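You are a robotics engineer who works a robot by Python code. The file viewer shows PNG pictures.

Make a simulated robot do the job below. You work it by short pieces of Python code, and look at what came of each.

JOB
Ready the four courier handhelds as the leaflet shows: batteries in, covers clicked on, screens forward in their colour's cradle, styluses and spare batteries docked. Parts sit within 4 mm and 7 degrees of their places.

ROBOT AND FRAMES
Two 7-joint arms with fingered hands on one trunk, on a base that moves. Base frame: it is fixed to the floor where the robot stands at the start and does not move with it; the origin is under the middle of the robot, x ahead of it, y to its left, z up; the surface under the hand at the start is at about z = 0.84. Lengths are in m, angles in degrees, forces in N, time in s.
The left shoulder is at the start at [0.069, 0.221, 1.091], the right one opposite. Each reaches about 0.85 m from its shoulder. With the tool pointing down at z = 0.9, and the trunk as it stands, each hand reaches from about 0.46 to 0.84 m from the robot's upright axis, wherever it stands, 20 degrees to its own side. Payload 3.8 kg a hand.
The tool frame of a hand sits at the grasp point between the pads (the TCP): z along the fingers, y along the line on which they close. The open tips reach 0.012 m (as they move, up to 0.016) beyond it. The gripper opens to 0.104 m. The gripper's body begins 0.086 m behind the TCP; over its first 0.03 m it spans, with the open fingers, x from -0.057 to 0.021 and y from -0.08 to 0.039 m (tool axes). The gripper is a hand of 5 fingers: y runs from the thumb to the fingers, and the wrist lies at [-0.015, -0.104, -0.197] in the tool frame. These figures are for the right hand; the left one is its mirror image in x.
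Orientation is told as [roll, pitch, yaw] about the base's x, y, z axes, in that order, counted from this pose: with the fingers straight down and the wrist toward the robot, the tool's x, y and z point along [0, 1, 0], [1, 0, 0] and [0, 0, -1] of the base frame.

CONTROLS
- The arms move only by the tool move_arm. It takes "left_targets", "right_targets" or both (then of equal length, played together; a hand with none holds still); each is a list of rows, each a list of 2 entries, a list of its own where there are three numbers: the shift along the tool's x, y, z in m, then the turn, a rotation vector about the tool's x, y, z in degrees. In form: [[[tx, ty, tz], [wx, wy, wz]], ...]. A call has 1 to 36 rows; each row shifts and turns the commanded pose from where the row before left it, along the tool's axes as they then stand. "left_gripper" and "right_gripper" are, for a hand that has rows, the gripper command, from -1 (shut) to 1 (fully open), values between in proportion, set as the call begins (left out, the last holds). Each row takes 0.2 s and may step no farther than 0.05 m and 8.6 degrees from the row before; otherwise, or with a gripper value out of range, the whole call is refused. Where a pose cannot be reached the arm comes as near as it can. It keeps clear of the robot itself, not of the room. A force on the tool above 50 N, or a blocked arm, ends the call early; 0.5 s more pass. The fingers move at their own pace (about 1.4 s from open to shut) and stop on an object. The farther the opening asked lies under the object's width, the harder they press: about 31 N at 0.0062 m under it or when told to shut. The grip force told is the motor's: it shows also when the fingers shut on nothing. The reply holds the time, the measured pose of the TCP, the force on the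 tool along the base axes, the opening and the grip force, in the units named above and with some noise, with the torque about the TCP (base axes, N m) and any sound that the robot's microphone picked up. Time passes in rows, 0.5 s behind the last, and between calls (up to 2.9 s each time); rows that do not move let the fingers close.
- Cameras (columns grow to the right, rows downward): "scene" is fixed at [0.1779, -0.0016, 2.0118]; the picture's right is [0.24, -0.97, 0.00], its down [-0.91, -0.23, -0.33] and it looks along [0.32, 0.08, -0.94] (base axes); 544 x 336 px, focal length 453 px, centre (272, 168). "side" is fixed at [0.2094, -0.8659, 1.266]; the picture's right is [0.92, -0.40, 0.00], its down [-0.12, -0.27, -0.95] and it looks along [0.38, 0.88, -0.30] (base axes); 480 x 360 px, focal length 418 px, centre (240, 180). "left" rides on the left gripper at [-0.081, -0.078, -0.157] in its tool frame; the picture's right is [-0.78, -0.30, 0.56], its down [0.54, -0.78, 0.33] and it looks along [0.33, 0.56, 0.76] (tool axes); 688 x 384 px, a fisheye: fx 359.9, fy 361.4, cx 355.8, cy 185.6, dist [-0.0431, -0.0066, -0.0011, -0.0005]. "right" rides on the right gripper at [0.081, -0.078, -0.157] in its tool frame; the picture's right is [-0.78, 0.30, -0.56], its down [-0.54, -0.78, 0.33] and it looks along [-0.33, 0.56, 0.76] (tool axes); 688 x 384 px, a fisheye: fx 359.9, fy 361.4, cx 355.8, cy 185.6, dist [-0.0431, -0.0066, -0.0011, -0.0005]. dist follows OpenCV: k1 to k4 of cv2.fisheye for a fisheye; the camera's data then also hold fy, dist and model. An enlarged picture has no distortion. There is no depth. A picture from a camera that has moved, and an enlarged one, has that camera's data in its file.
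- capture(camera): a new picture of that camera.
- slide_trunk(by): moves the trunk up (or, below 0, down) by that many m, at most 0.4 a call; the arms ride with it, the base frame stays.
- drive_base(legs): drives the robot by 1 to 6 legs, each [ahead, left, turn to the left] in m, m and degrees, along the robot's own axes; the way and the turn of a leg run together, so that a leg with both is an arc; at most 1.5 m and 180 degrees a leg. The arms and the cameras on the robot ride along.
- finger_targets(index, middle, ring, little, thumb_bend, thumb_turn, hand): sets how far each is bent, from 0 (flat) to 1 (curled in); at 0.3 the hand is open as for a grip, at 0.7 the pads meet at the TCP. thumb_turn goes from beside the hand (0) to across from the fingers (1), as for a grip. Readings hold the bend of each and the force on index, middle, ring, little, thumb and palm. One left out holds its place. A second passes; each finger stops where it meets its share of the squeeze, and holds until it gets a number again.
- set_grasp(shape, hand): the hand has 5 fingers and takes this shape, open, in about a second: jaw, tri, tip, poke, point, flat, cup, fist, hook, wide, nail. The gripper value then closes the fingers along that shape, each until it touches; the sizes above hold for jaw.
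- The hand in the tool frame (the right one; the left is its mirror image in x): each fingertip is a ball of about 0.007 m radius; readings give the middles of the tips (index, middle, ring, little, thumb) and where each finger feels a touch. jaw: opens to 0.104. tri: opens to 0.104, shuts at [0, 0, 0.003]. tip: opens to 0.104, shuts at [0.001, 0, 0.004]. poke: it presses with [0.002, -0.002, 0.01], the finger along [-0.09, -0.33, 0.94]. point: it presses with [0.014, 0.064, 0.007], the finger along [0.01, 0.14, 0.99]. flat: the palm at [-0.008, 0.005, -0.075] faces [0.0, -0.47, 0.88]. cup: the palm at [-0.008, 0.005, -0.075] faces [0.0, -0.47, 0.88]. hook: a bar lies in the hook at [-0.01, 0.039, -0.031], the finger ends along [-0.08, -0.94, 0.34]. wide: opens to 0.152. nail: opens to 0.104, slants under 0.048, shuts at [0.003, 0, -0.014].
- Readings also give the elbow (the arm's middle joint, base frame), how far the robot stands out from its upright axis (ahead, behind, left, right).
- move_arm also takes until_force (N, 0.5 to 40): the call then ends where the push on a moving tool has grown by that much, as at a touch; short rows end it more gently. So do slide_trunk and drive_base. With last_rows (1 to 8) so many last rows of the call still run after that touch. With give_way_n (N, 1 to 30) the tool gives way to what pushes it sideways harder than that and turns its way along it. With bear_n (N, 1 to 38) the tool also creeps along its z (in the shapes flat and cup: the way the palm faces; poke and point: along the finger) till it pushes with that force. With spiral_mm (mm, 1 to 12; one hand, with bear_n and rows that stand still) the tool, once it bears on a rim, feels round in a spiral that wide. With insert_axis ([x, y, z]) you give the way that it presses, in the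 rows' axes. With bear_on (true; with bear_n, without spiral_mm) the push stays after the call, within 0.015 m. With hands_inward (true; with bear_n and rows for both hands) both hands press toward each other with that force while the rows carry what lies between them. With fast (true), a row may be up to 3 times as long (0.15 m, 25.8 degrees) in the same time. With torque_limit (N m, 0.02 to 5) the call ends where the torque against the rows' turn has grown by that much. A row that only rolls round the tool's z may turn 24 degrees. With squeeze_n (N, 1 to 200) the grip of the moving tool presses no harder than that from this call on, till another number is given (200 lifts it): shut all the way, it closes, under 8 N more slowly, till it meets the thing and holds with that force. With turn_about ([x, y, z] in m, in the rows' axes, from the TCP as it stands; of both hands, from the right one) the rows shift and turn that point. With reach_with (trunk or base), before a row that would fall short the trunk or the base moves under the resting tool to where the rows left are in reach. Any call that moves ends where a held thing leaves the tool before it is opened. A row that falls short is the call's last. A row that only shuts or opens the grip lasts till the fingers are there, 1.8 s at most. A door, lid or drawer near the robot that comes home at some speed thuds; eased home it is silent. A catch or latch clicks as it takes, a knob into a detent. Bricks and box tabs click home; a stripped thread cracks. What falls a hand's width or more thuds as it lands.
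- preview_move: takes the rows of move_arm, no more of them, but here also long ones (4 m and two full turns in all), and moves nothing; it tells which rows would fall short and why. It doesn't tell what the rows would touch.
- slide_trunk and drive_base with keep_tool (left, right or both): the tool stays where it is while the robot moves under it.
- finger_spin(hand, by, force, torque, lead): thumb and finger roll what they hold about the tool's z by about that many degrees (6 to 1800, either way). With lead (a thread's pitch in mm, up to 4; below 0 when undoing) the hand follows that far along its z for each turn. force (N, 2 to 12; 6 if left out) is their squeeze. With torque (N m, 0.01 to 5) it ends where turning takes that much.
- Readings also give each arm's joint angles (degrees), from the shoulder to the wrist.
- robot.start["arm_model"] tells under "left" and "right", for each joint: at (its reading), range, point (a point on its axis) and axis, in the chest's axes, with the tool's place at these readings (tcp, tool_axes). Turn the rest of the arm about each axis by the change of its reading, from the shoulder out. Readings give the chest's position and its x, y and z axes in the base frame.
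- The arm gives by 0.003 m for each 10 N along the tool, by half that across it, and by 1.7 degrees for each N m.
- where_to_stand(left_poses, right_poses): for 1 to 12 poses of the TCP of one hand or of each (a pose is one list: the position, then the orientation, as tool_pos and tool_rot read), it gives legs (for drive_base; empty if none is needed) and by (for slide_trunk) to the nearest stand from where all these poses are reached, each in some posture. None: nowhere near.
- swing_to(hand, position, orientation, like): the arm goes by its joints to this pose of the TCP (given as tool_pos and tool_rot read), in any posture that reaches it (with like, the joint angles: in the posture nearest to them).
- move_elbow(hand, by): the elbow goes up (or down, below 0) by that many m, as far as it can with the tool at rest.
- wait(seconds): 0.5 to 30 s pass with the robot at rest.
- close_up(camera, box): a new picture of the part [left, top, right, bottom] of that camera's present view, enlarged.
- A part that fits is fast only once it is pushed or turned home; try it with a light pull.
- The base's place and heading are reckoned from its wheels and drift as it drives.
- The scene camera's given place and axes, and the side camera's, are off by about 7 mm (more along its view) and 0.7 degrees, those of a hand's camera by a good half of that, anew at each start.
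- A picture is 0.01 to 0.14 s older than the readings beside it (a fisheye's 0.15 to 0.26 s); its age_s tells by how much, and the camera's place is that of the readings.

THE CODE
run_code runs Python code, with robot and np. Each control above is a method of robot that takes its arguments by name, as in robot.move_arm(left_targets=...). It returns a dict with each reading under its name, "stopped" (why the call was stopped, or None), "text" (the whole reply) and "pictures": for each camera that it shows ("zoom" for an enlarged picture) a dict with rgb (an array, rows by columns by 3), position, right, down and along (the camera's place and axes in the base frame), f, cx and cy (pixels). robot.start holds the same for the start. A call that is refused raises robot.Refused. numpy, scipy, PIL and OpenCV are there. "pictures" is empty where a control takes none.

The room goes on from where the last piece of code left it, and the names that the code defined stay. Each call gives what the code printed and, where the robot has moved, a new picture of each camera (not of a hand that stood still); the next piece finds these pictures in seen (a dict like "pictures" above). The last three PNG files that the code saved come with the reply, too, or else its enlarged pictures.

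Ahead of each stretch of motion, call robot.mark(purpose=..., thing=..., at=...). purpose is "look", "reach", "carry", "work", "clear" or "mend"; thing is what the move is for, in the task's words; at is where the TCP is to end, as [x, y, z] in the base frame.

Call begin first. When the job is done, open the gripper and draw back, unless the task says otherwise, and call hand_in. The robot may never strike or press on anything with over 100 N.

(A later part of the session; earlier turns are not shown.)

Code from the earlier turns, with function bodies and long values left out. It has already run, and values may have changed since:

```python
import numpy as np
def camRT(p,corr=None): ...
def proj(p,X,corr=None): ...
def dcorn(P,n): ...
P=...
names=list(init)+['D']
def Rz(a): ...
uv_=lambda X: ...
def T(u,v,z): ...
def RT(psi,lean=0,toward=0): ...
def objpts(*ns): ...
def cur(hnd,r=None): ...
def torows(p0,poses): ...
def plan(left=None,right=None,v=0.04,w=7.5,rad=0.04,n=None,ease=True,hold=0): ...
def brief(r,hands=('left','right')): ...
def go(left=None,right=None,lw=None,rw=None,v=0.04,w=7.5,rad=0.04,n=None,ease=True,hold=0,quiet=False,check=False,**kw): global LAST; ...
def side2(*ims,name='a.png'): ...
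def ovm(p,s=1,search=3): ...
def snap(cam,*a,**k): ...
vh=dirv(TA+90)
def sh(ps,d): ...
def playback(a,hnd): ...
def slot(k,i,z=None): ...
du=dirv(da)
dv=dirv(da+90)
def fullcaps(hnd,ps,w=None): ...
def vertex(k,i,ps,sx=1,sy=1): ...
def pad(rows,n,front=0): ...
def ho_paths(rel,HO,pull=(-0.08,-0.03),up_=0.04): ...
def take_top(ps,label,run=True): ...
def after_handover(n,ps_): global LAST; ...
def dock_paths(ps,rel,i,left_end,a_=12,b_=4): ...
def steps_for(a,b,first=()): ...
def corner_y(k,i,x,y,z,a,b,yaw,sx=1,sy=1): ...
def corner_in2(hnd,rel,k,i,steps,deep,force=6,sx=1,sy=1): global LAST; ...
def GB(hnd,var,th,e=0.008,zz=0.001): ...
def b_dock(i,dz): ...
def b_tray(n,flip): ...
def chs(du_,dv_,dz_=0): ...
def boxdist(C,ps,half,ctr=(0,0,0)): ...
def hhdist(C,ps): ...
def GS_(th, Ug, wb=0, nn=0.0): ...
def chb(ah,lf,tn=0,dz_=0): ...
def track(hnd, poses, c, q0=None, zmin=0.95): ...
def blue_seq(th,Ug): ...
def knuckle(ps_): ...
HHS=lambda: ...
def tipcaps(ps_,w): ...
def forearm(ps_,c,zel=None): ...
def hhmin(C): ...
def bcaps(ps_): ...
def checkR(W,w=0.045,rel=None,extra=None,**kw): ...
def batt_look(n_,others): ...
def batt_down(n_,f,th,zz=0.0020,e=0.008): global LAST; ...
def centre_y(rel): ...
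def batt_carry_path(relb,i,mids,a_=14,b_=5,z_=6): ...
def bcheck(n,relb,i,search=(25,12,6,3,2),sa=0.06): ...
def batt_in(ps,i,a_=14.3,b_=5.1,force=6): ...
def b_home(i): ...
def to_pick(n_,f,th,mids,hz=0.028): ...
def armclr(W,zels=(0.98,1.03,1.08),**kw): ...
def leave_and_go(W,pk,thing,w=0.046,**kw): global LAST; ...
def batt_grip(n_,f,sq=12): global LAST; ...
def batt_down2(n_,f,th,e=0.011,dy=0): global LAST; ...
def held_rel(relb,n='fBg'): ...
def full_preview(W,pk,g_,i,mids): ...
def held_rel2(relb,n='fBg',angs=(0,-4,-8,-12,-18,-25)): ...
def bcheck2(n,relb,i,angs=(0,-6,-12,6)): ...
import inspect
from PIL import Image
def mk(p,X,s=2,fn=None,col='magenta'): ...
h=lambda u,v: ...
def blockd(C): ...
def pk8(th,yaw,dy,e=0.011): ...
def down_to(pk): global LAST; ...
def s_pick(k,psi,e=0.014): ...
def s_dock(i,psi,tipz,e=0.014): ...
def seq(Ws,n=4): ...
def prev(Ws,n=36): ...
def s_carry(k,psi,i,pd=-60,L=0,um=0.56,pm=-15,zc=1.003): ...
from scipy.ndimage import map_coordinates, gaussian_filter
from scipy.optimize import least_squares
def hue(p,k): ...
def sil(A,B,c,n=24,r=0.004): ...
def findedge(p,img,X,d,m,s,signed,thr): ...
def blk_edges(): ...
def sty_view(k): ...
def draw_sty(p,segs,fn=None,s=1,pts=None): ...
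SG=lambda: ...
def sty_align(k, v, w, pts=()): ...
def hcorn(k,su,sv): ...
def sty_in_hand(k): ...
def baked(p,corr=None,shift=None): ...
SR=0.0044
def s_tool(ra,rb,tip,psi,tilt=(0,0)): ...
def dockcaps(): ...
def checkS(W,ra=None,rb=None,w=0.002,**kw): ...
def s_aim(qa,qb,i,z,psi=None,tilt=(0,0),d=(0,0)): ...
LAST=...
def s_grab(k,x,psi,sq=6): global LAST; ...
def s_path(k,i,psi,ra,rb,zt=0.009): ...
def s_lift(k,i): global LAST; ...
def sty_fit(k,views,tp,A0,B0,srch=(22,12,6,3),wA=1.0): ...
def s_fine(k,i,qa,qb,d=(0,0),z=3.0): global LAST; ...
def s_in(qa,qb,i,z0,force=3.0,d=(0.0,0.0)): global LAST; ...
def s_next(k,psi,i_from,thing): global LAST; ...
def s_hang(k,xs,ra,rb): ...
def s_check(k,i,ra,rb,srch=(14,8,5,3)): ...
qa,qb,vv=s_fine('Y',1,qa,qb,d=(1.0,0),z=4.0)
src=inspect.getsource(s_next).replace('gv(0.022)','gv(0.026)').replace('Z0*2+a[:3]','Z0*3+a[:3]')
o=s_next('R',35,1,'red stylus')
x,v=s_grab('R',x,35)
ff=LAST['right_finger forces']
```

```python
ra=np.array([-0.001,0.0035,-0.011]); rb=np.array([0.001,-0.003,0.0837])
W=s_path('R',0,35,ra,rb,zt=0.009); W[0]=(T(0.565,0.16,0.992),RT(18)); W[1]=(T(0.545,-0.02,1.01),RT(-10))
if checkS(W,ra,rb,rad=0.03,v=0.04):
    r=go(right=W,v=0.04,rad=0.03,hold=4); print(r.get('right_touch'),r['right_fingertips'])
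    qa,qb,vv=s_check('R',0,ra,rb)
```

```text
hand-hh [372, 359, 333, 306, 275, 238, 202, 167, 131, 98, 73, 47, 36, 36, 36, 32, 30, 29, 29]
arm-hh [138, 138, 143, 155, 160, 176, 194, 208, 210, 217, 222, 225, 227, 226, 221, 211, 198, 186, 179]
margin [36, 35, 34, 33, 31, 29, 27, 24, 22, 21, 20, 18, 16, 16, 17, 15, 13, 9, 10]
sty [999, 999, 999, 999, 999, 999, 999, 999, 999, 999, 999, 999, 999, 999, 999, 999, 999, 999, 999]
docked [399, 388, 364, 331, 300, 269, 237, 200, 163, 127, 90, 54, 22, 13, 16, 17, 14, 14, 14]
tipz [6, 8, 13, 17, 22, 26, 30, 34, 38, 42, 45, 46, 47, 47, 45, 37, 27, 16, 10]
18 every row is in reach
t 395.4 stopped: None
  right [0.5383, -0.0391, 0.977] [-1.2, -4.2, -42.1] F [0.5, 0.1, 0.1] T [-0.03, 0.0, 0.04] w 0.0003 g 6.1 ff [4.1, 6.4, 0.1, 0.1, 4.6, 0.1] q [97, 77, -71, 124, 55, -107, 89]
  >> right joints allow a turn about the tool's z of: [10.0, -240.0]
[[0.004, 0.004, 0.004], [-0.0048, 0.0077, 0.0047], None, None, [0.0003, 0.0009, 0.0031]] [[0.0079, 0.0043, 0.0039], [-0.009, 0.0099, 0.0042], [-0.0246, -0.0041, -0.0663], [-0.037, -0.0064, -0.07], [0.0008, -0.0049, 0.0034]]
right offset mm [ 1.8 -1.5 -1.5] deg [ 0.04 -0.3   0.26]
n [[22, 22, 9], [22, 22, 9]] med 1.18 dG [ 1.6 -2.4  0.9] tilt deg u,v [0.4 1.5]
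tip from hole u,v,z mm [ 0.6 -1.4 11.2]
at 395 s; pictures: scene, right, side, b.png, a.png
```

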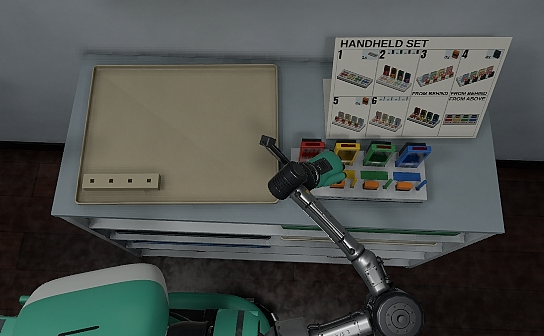

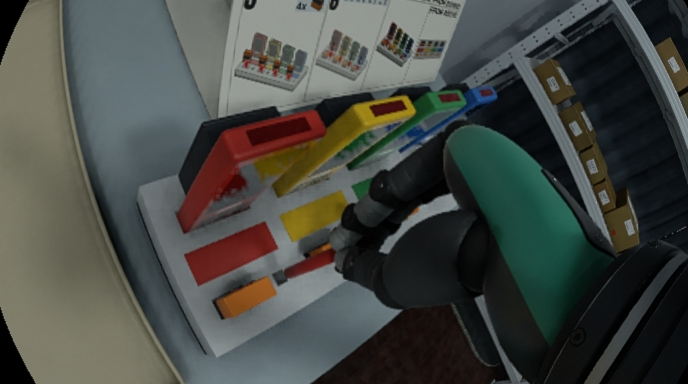

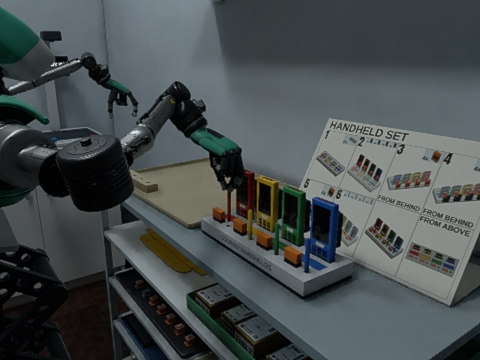

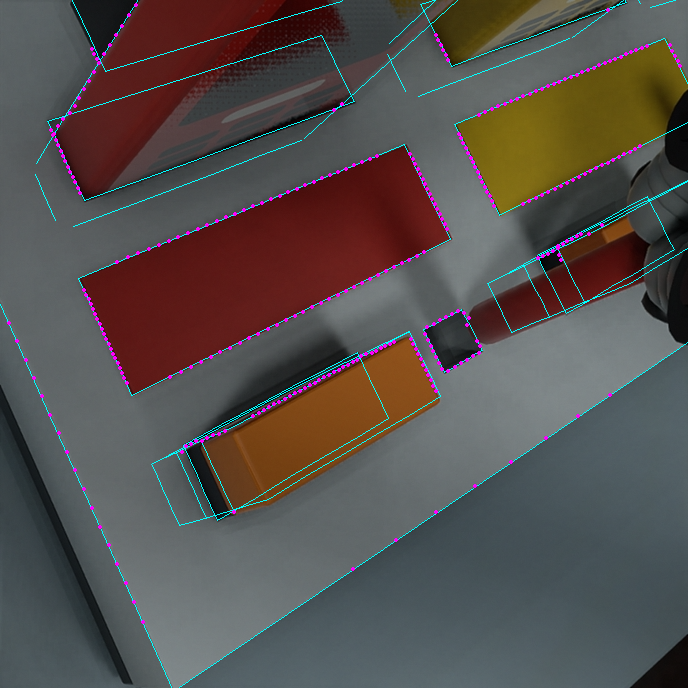

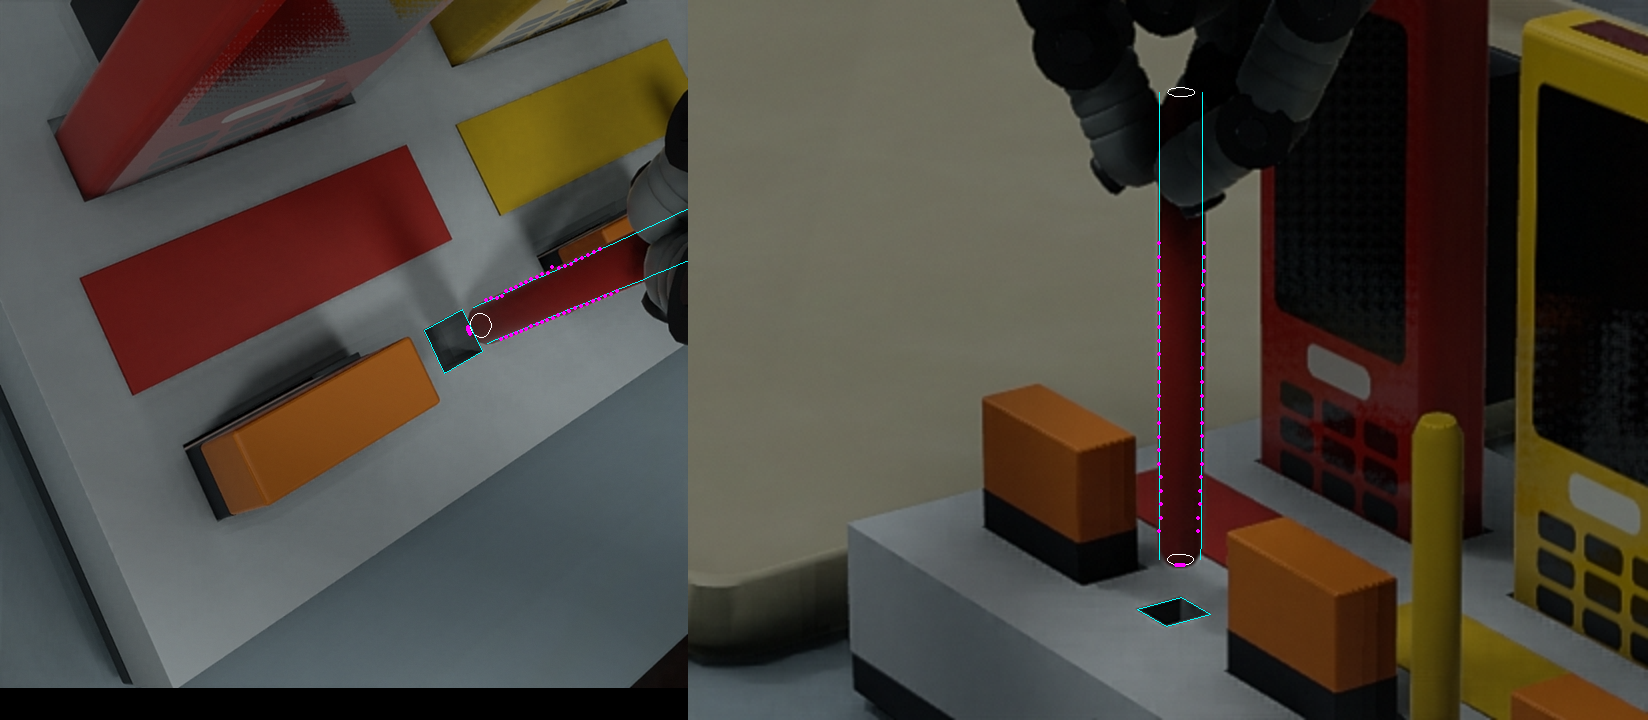

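```python
c0=cur('right'); poses=[s_aim(qa,qb,0,z) for z in(7,3,-1,-5.5,-10,-14.5,-19,-23,-26,-28.5,-30.5)]
r=robot.move_arm(right_targets=torows(c0,poses),until_force=3.0); LAST=r; brief(r,['right']); print(r.get('right_touch'),r['right_fingertips'])
p,R=cur('right'); A,B=p+R@qa,p+R@qb; e=B-slot('s',0); print('tip',(np.array([e@du,e@dv,e[2]])*1000).round(1))
s1=snap('side',np.vstack([A+[0,0,0.01],dcorn(P,'s0')]),nm=names,margin=6,minsz=60); v=snap('right',np.vstack([A,dcorn(P,'s0')]),nm=names,margin=25)
side2(draw_sty(v,[]),draw_sty(s1,[(A,B)],None,2))
```

```text
t 398.3 stopped: stopped in row 11 (right hand): the force on the tool changed by as much as was asked; the commanded pose now lies on the row's line, as far along as the tool got
  right [0.5365, -0.0361, 0.938] [-2.2, -4.9, -41.9] F [0.4, 0.7, 0.5] T [0.03, -0.01, 0.0] w 0.0003 g 5.8 ff [5.1, 7.7, 0.0, 0.0, 4.9, 0.1] q [92, 77, -73, 126, 50, -105, 92]
  >> right joints allow a turn about the tool's z of: [90.0, -250.0] / stopped in row 11 (right hand): the force on the tool changed by as much as was asked; the commanded pose now lies on the row's line, as far along as the tool got
[[0.0037, 0.0048, 0.0041], [-0.0049, 0.0074, 0.004], None, None, [0.0006, 0.0017, 0.0031]] [[0.0079, 0.0043, 0.0039], [-0.009, 0.0099, 0.0042], [-0.0246, -0.0041, -0.0663], [-0.037, -0.0064, -0.07], [0.0008, -0.0049, 0.0034]]
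tip [ -1.1   0.2 -27.7]
at 398 s; pictures: scene, right, side, a.png
```

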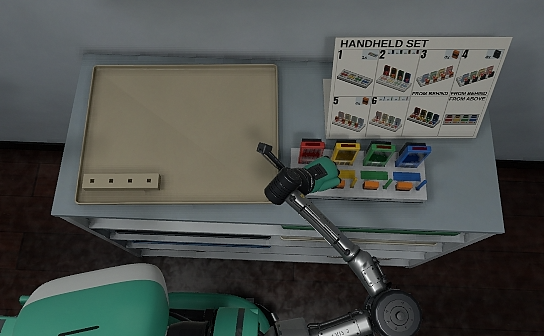

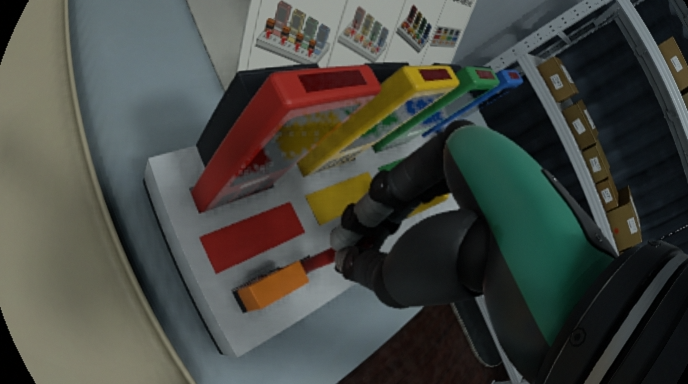

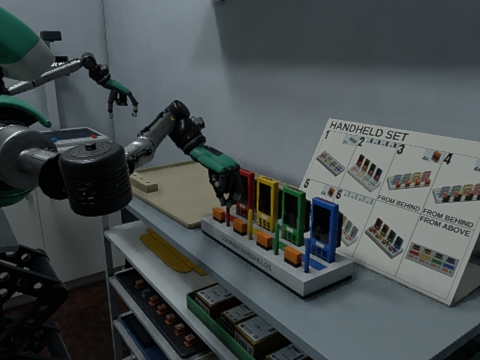

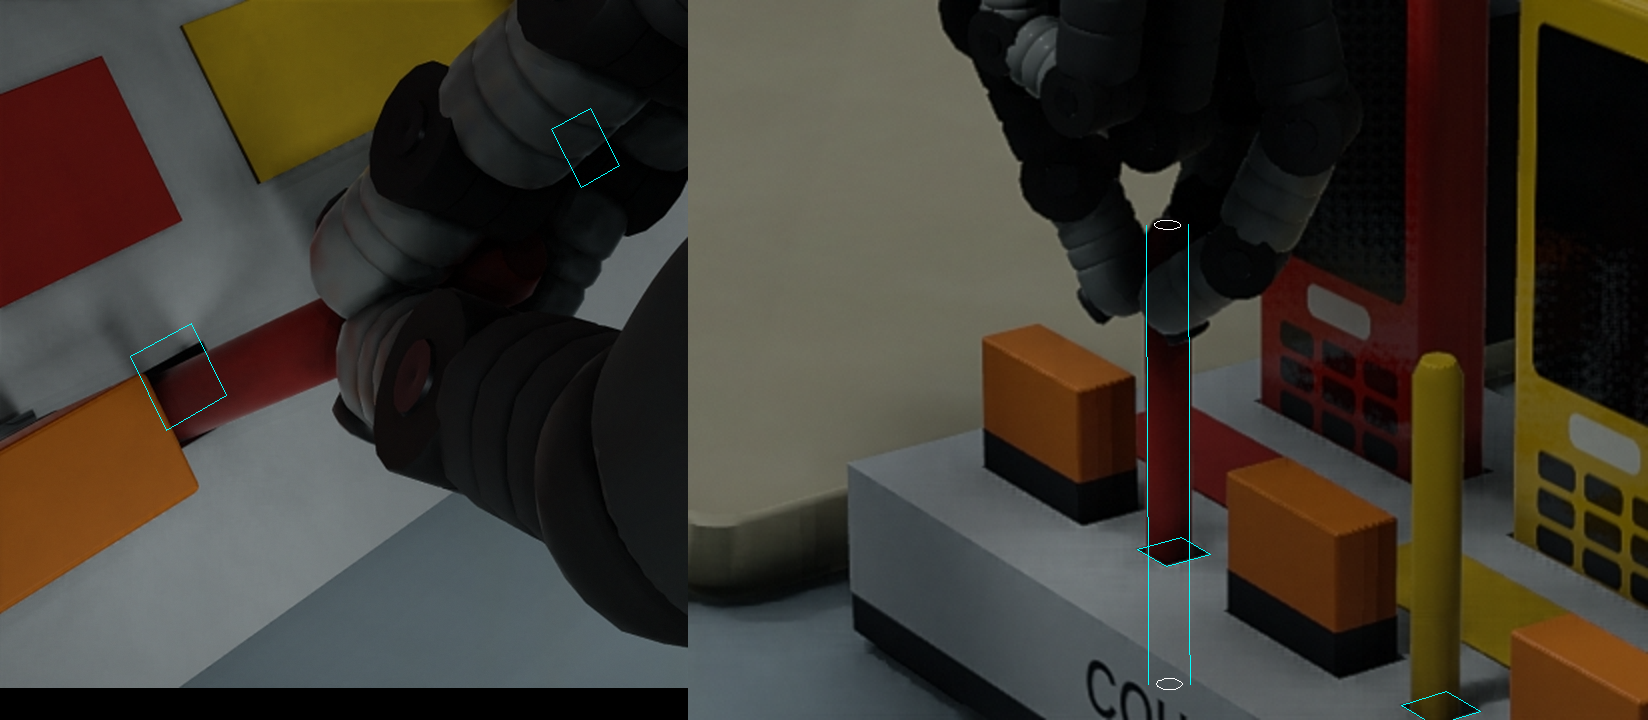

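```python
SD=[3,2,1,0]; c0=cur('right')
W=[sh(c0,np.array([0,0,0.022])+0.002*c0[1][:,1]),(c0[0]+np.array([0,0,0.052])+0.008*vh,Rz(8)@c0[1]),(T(0.53,-0.08,1.0),RT(-22)),(T(0.55,0.03,1.0),RT(5)),(T(0.55,0.12,1.0),RT(20))]
ok=checkS(W,w=0.05,rad=0.03,v=0.04)
robot.mark(purpose='clear',thing='docked red stylus',at=W[-1][0].tolist())
r=robot.finger_targets(middle=0.60,thumb_bend=0.62,hand='right'); LAST=r; brief(r,['right']); print(r['right_fingertips'],r.get('right_touch'))
v=snap('right',np.vstack([A,dcorn(P,'s0')]),nm=names,margin=25); s1=snap('side',np.vstack([A+[0,0,0.01],dcorn(P,'s0')]),nm=names,margin=6,minsz=60); side2(draw_sty(v,[]),draw_sty(s1,[(A,B)],None,2))
```

```text
hand-hh [20, 20, 16, 14, 11, 10, 19, 45, 69, 92, 124, 160, 187, 200]
arm-hh [153, 165, 192, 203, 209, 212, 215, 217, 216, 214, 211, 207, 208, 205]
margin [11, 10, 10, 13, 16, 18, 19, 19, 20, 21, 22, 23, 25, 25]
sty [999, 999, 999, 999, 999, 999, 999, 999, 999, 999, 999, 999, 999, 999]
docked [12, 14, 28, 35, 47, 65, 86, 100, 121, 143, 167, 197, 220, 231]
tipz [0, 0, 0, 0, 0, 0, 0, 0, 0, 0, 0, 0, 0, 0]
13 every row is in reach
t 399.5 stopped: None
  right [0.5365, -0.0362, 0.9375] [-2.1, -4.9, -42.0] F [0.2, -0.8, 0.1] T [0.01, -0.03, 0.02] w 0.006 g 0.2 ff [0.1, 0.0, 0.0, 0.0, 0.0, 0.0] q [92, 77, -73, 126, 50, -105, 92]
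[[0.0079, 0.0043, 0.0039], [-0.0084, 0.0167, 0.0028], [-0.0246, -0.0041, -0.0663], [-0.0358, -0.0057, -0.0704], [-0.0003, -0.0165, 0.0031]] None
at 399 s; pictures: scene, right, side, a.png
```

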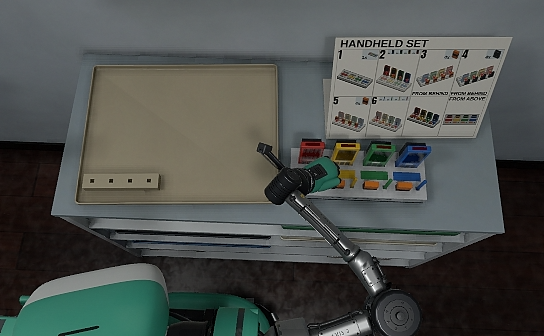

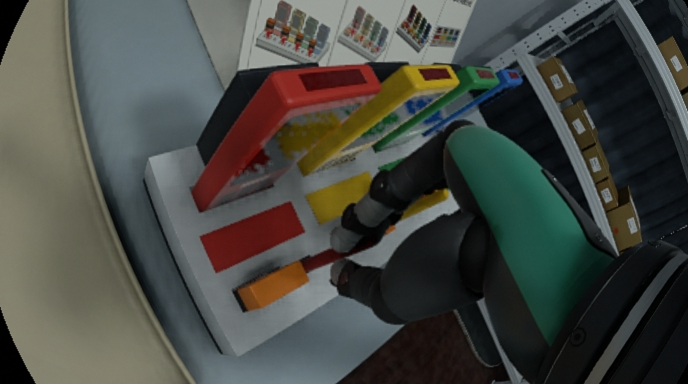

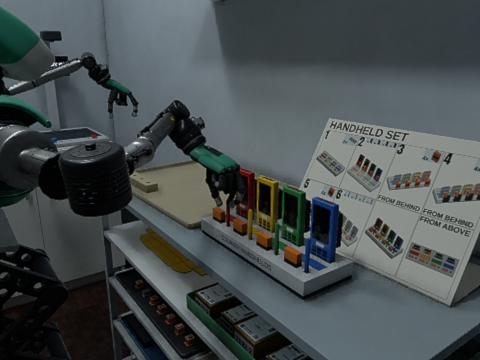

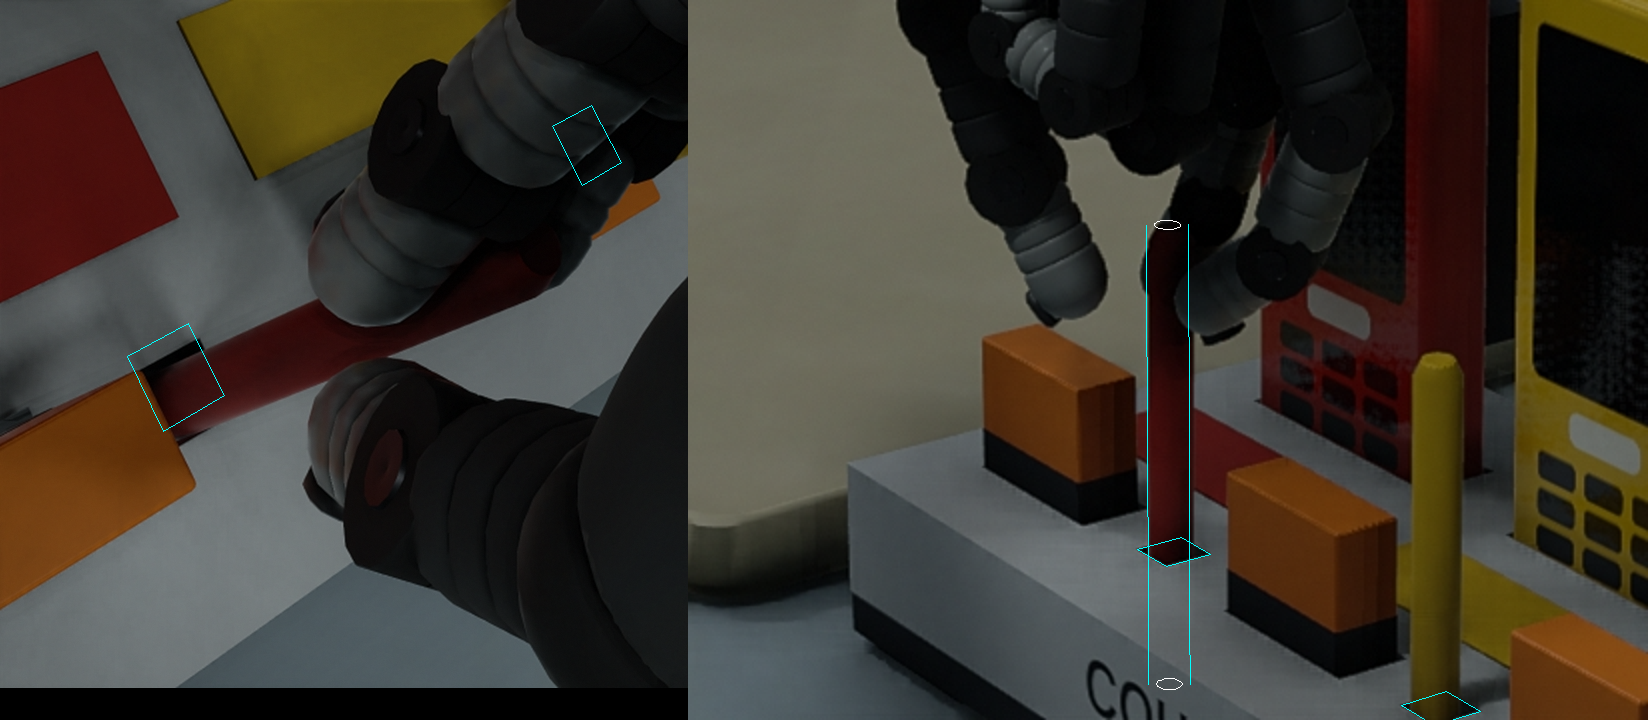

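```python
c0=cur('right')
W=[sh(c0,np.array([0,0,0.022])+0.0015*c0[1][:,1]+0.0015*c0[1][:,0]),(c0[0]+np.array([0,0,0.055])+0.008*vh,Rz(6)@c0[1]),(T(0.515,-0.08,1.005),RT(-28)),(T(0.54,0.03,1.005),RT(2)),(T(0.55,0.12,1.005),RT(20))]
if checkS(W,w=0.022,rad=0.03,v=0.04):
    a=plan(None,W,rad=0.03,v=0.04)['right_targets']; L=playback({'right_targets':a},'right')
    k=next(i for i,x_ in enumerate(L) if uv_(x_[0])[0,1]>-0.075); print(k,len(a),[round(1000*hhmin(fullcaps('right',x_,0.104))) for x_ in L[k:]])
    r=robot.move_arm(right_targets=a[:k]); LAST=r
    if not r['stopped']: r=robot.move_arm(right_targets=a[k:],right_gripper=1,squeeze_n=200); LAST=r
    brief(r,['right']); print(r['left_width'],r['left_tool_pos'])
```

```text
hand-hh [22, 21, 24, 25, 25, 33, 44, 65, 83, 103, 131, 165, 190, 201]
arm-hh [153, 165, 194, 209, 219, 226, 229, 229, 226, 222, 217, 211, 204, 207]
margin [11, 10, 8, 11, 13, 16, 16, 17, 18, 19, 21, 23, 25, 26]
sty [999, 999, 999, 999, 999, 999, 999, 999, 999, 999, 999, 999, 999, 999]
docked [-1, 3, 28, 41, 57, 78, 93, 109, 128, 150, 176, 204, 226, 237]
tipz [0, 0, 0, 0, 0, 0, 0, 0, 0, 0, 0, 0, 0, 0]
13 every row is in reach
6 13 [22, 53, 83, 103, 131, 165, 190, 201]
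t 403.3 stopped: None
  right [0.5041, 0.2515, 1.0057] [-0.1, 0.2, 34.0] F [-0.1, -0.2, 0.6] T [-0.03, -0.01, 0.02] w 0.0971 g 0.0 ff [0.0, 0.1, 0.1, 0.0, 0.0, 0.1] q [99, 47, -67, 118, 72, -84, 45]
  >> right joints allow a turn about the tool's z of: [160.0, -190.0]
0.0759 [0.4435, 0.7611, 1.037]
at 403 s; pictures: scene, right, side
```

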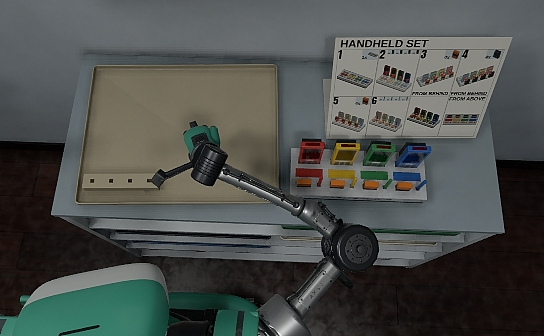

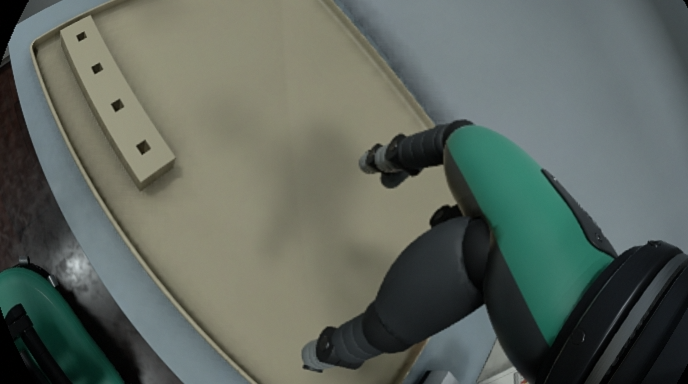

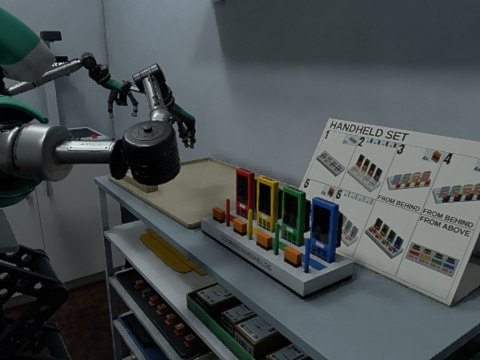

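```python
z1=robot.close_up(camera='scene',box=[282,122,442,212])['pictures']['zoom']; z2=robot.close_up(camera='side',box=[195,160,365,300])['pictures']['zoom']; z3=robot.close_up(camera='scene',box=[400,88,490,142])['pictures']['zoom']
Image.fromarray(z1['rgb']).resize((z1['rgb'].shape[1]*2,z1['rgb'].shape[0]*2),Image.BICUBIC).save('a.png')
Image.fromarray(z2['rgb']).resize((z2['rgb'].shape[1]*2,z2['rgb'].shape[0]*2),Image.BICUBIC).save('b.png')
Image.fromarray(z3['rgb']).resize((z3['rgb'].shape[1]*2,z3['rgb'].shape[0]*2),Image.BICUBIC).save('c.png')
```

```text
at 405 s; pictures: a.png, b.png, c.png
```

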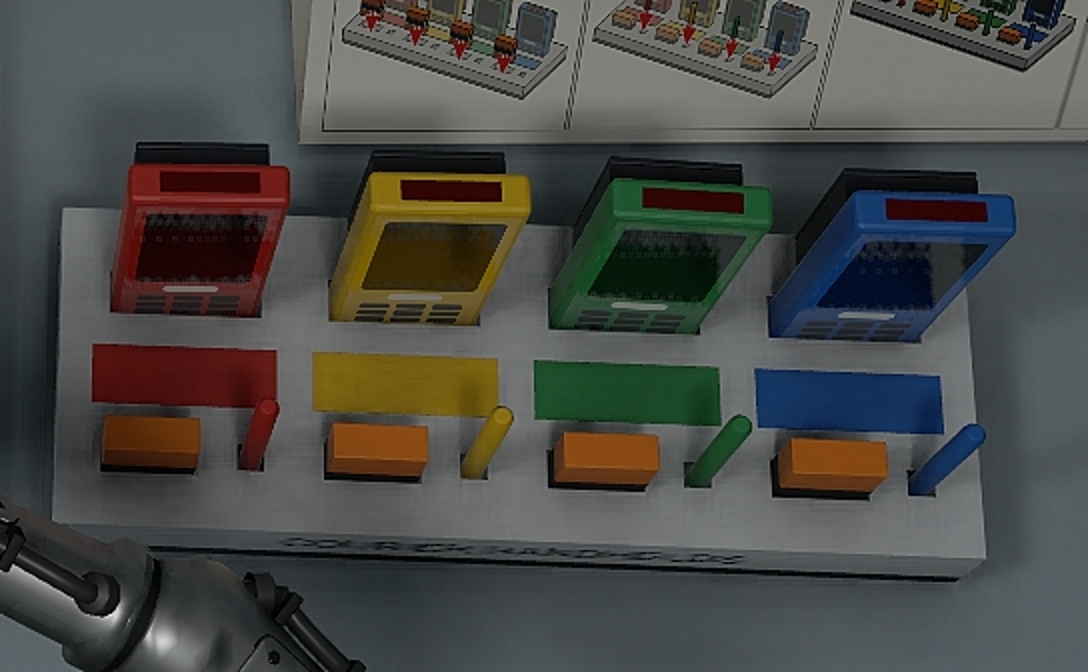

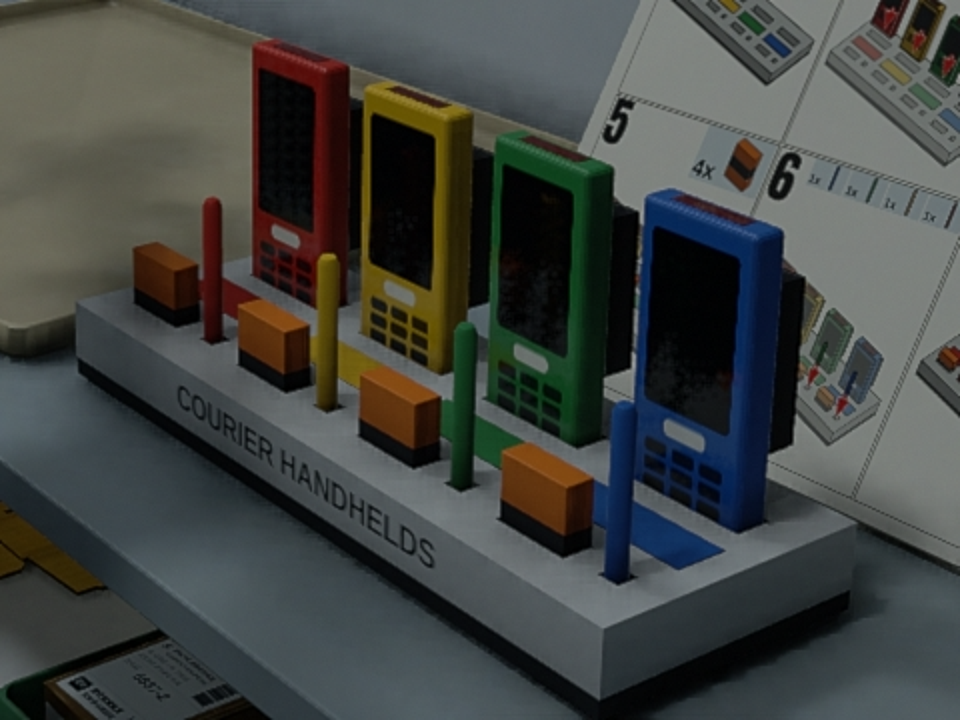

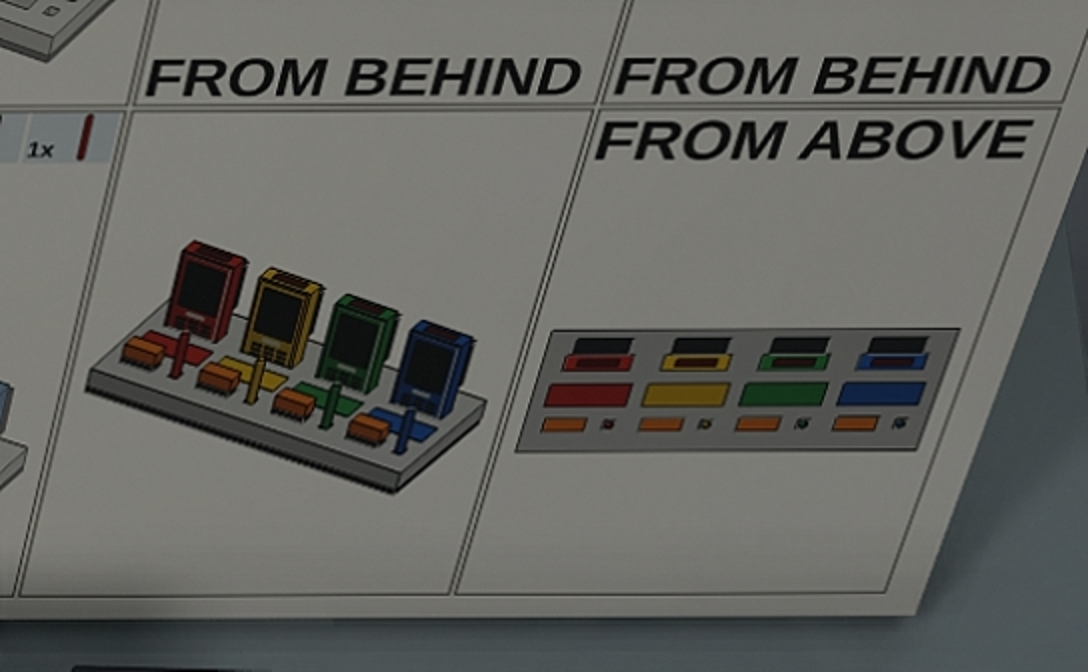

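```python
ims=[]
for i,k in enumerate('RYGB'):
    h0=slot('s',i); A0=h0+[0,0,0.067]; X=np.vstack([A0+[0,0,0.008],dcorn(P,'s%d'%i)])
    vs=[snap('side',X,nm=names,margin=6,minsz=60),snap('scene',X,nm=names,minsz=56)]
    imgs=[gaussian_filter(hue(p,k),1.0) for p in vs]; cs=[camRT(p)[1] for p in vs]; x_=np.zeros(5)
    def AB(x): return A0+x[:3],h0+np.r_[x[3:5],0]
    def segs(p,c,A,B):
        d=(B-A)/np.linalg.norm(B-A); S=sil(A+d*0.008,B-d*0.004,c,n=24,r=SR); w=(A-c)/np.linalg.norm(A-c); e=-(d-w*(d@w)); e/=np.linalg.norm(e); m=np.cross(w,e)
        return S+[(A+e*(0.001 if p['cam']=='side' else 0.003)+np.linspace(-0.0008,0.0008,7)[:,None]*m,m,e)]
    lum=[gaussian_filter(np.log(p['rgb'].astype(float).max(2)+8),1.0) for p in vs]
    for s in (12,7,4,3):
        M=[[findedge(p,img,X_,dd,m,s*(1 if p['cam']=='side' else 0.7),True,0.006) for X_,dd,m in segs(p,c,*AB(x_))] for p,img,c in zip(vs,imgs,cs)]
        res=lambda x:np.concatenate([(((proj(p,X_)-U)*nn).sum(1))[ok] for p,c,L in zip(vs,cs,M) for (X_,_,_),(U,nn,ok) in zip(segs(p,c,*AB(x)),L)]+[x[3:5]/0.0004,x[:3]/0.004])
        x_=least_squares(res,x_,loss='soft_l1',f_scale=0.7,x_scale=1e-3).x
    A,B=AB(x_); d=(A-B)/np.linalg.norm(A-B); mid=A-0.0475*d-(h0+[0,0,0.0195])
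    print(k,'depth mm',round(95-1000*np.linalg.norm(A-B),1),'lean deg',round(np.degrees(np.arccos(d[2])),1),'middle off mm',(mid*1000).round(1))
    a_=draw_sty(vs[0],[(A,B)]).crop((140,0,340,360)); b_=draw_sty(vs[1],[(A,B)]).crop((172,60,372,280)); im=Image.new('RGB',(200,580)); im.paste(a_,(0,0)); im.paste(b_,(0,360)); ims.append(np.array(im))
Image.fromarray(np.hstack(ims)).resize((1600,1160),Image.BICUBIC).save('a.png')
Xa=np.vstack([objpts('fHR'),objpts('fHB'),objpts('fBs0'),objpts('fBs3')])
ovm(snap('side',Xa,nm=names,margin=6),3).save('b.png'); ovm(snap('scene',Xa,nm=names,margin=6),3).save('c.png')
```

```text
R depth mm 28.1 lean deg 0.4 middle off mm [-1.   0.2 -0.1]
Y depth mm 27.3 lean deg 0.1 middle off mm [-0.9  0.6  0.7]
G depth mm 27.6 lean deg 0.3 middle off mm [-0.4 -0.3  0.4]
B depth mm 27.9 lean deg 0.2 middle off mm [-0.5  0.7  0.1]
at 411 s; pictures: a.png, b.png, c.png
```

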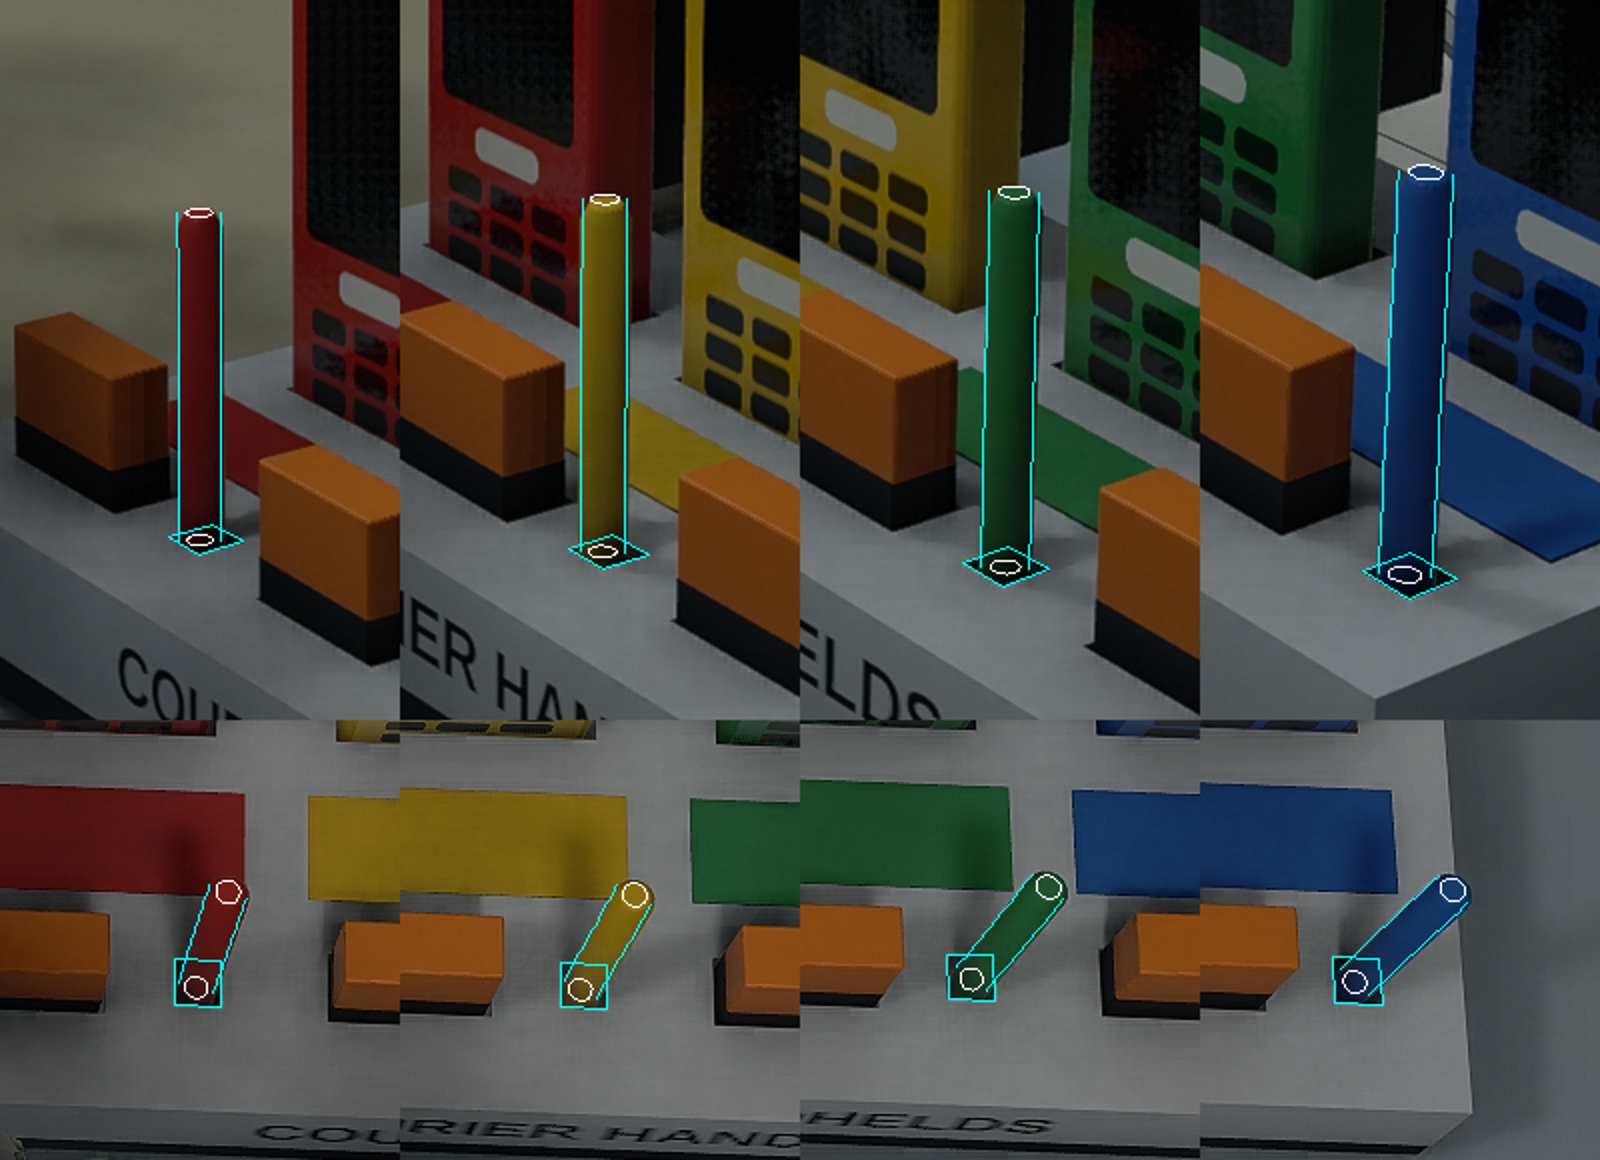

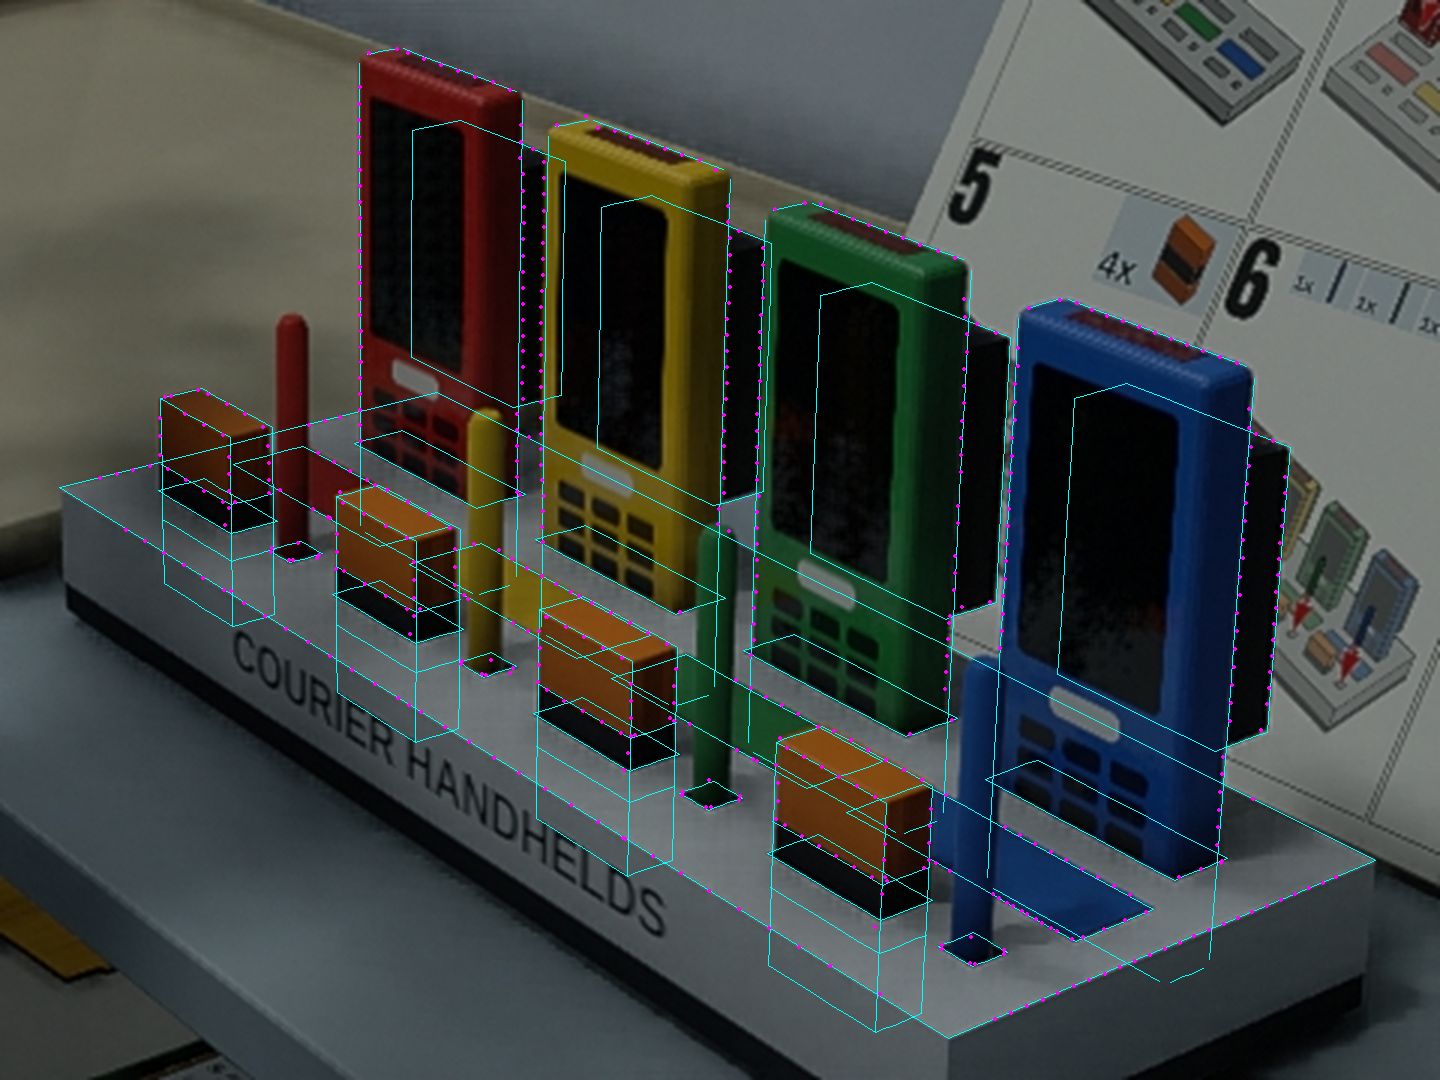

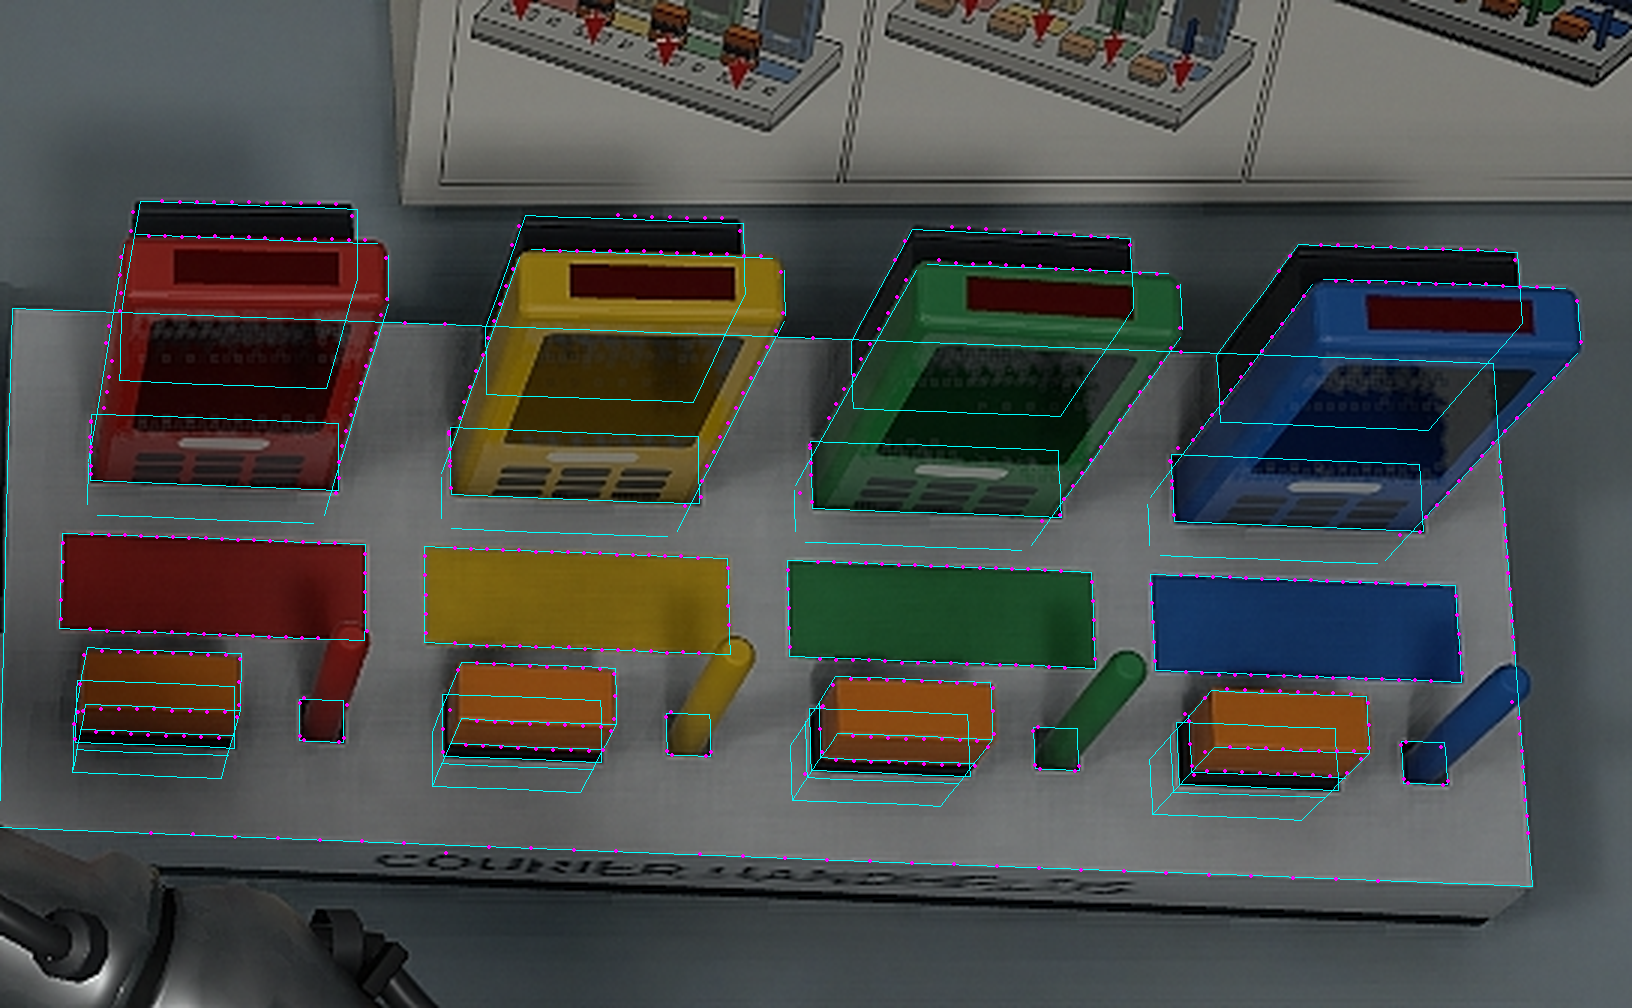

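Request:
hand_in()

```text
Handed in.
```

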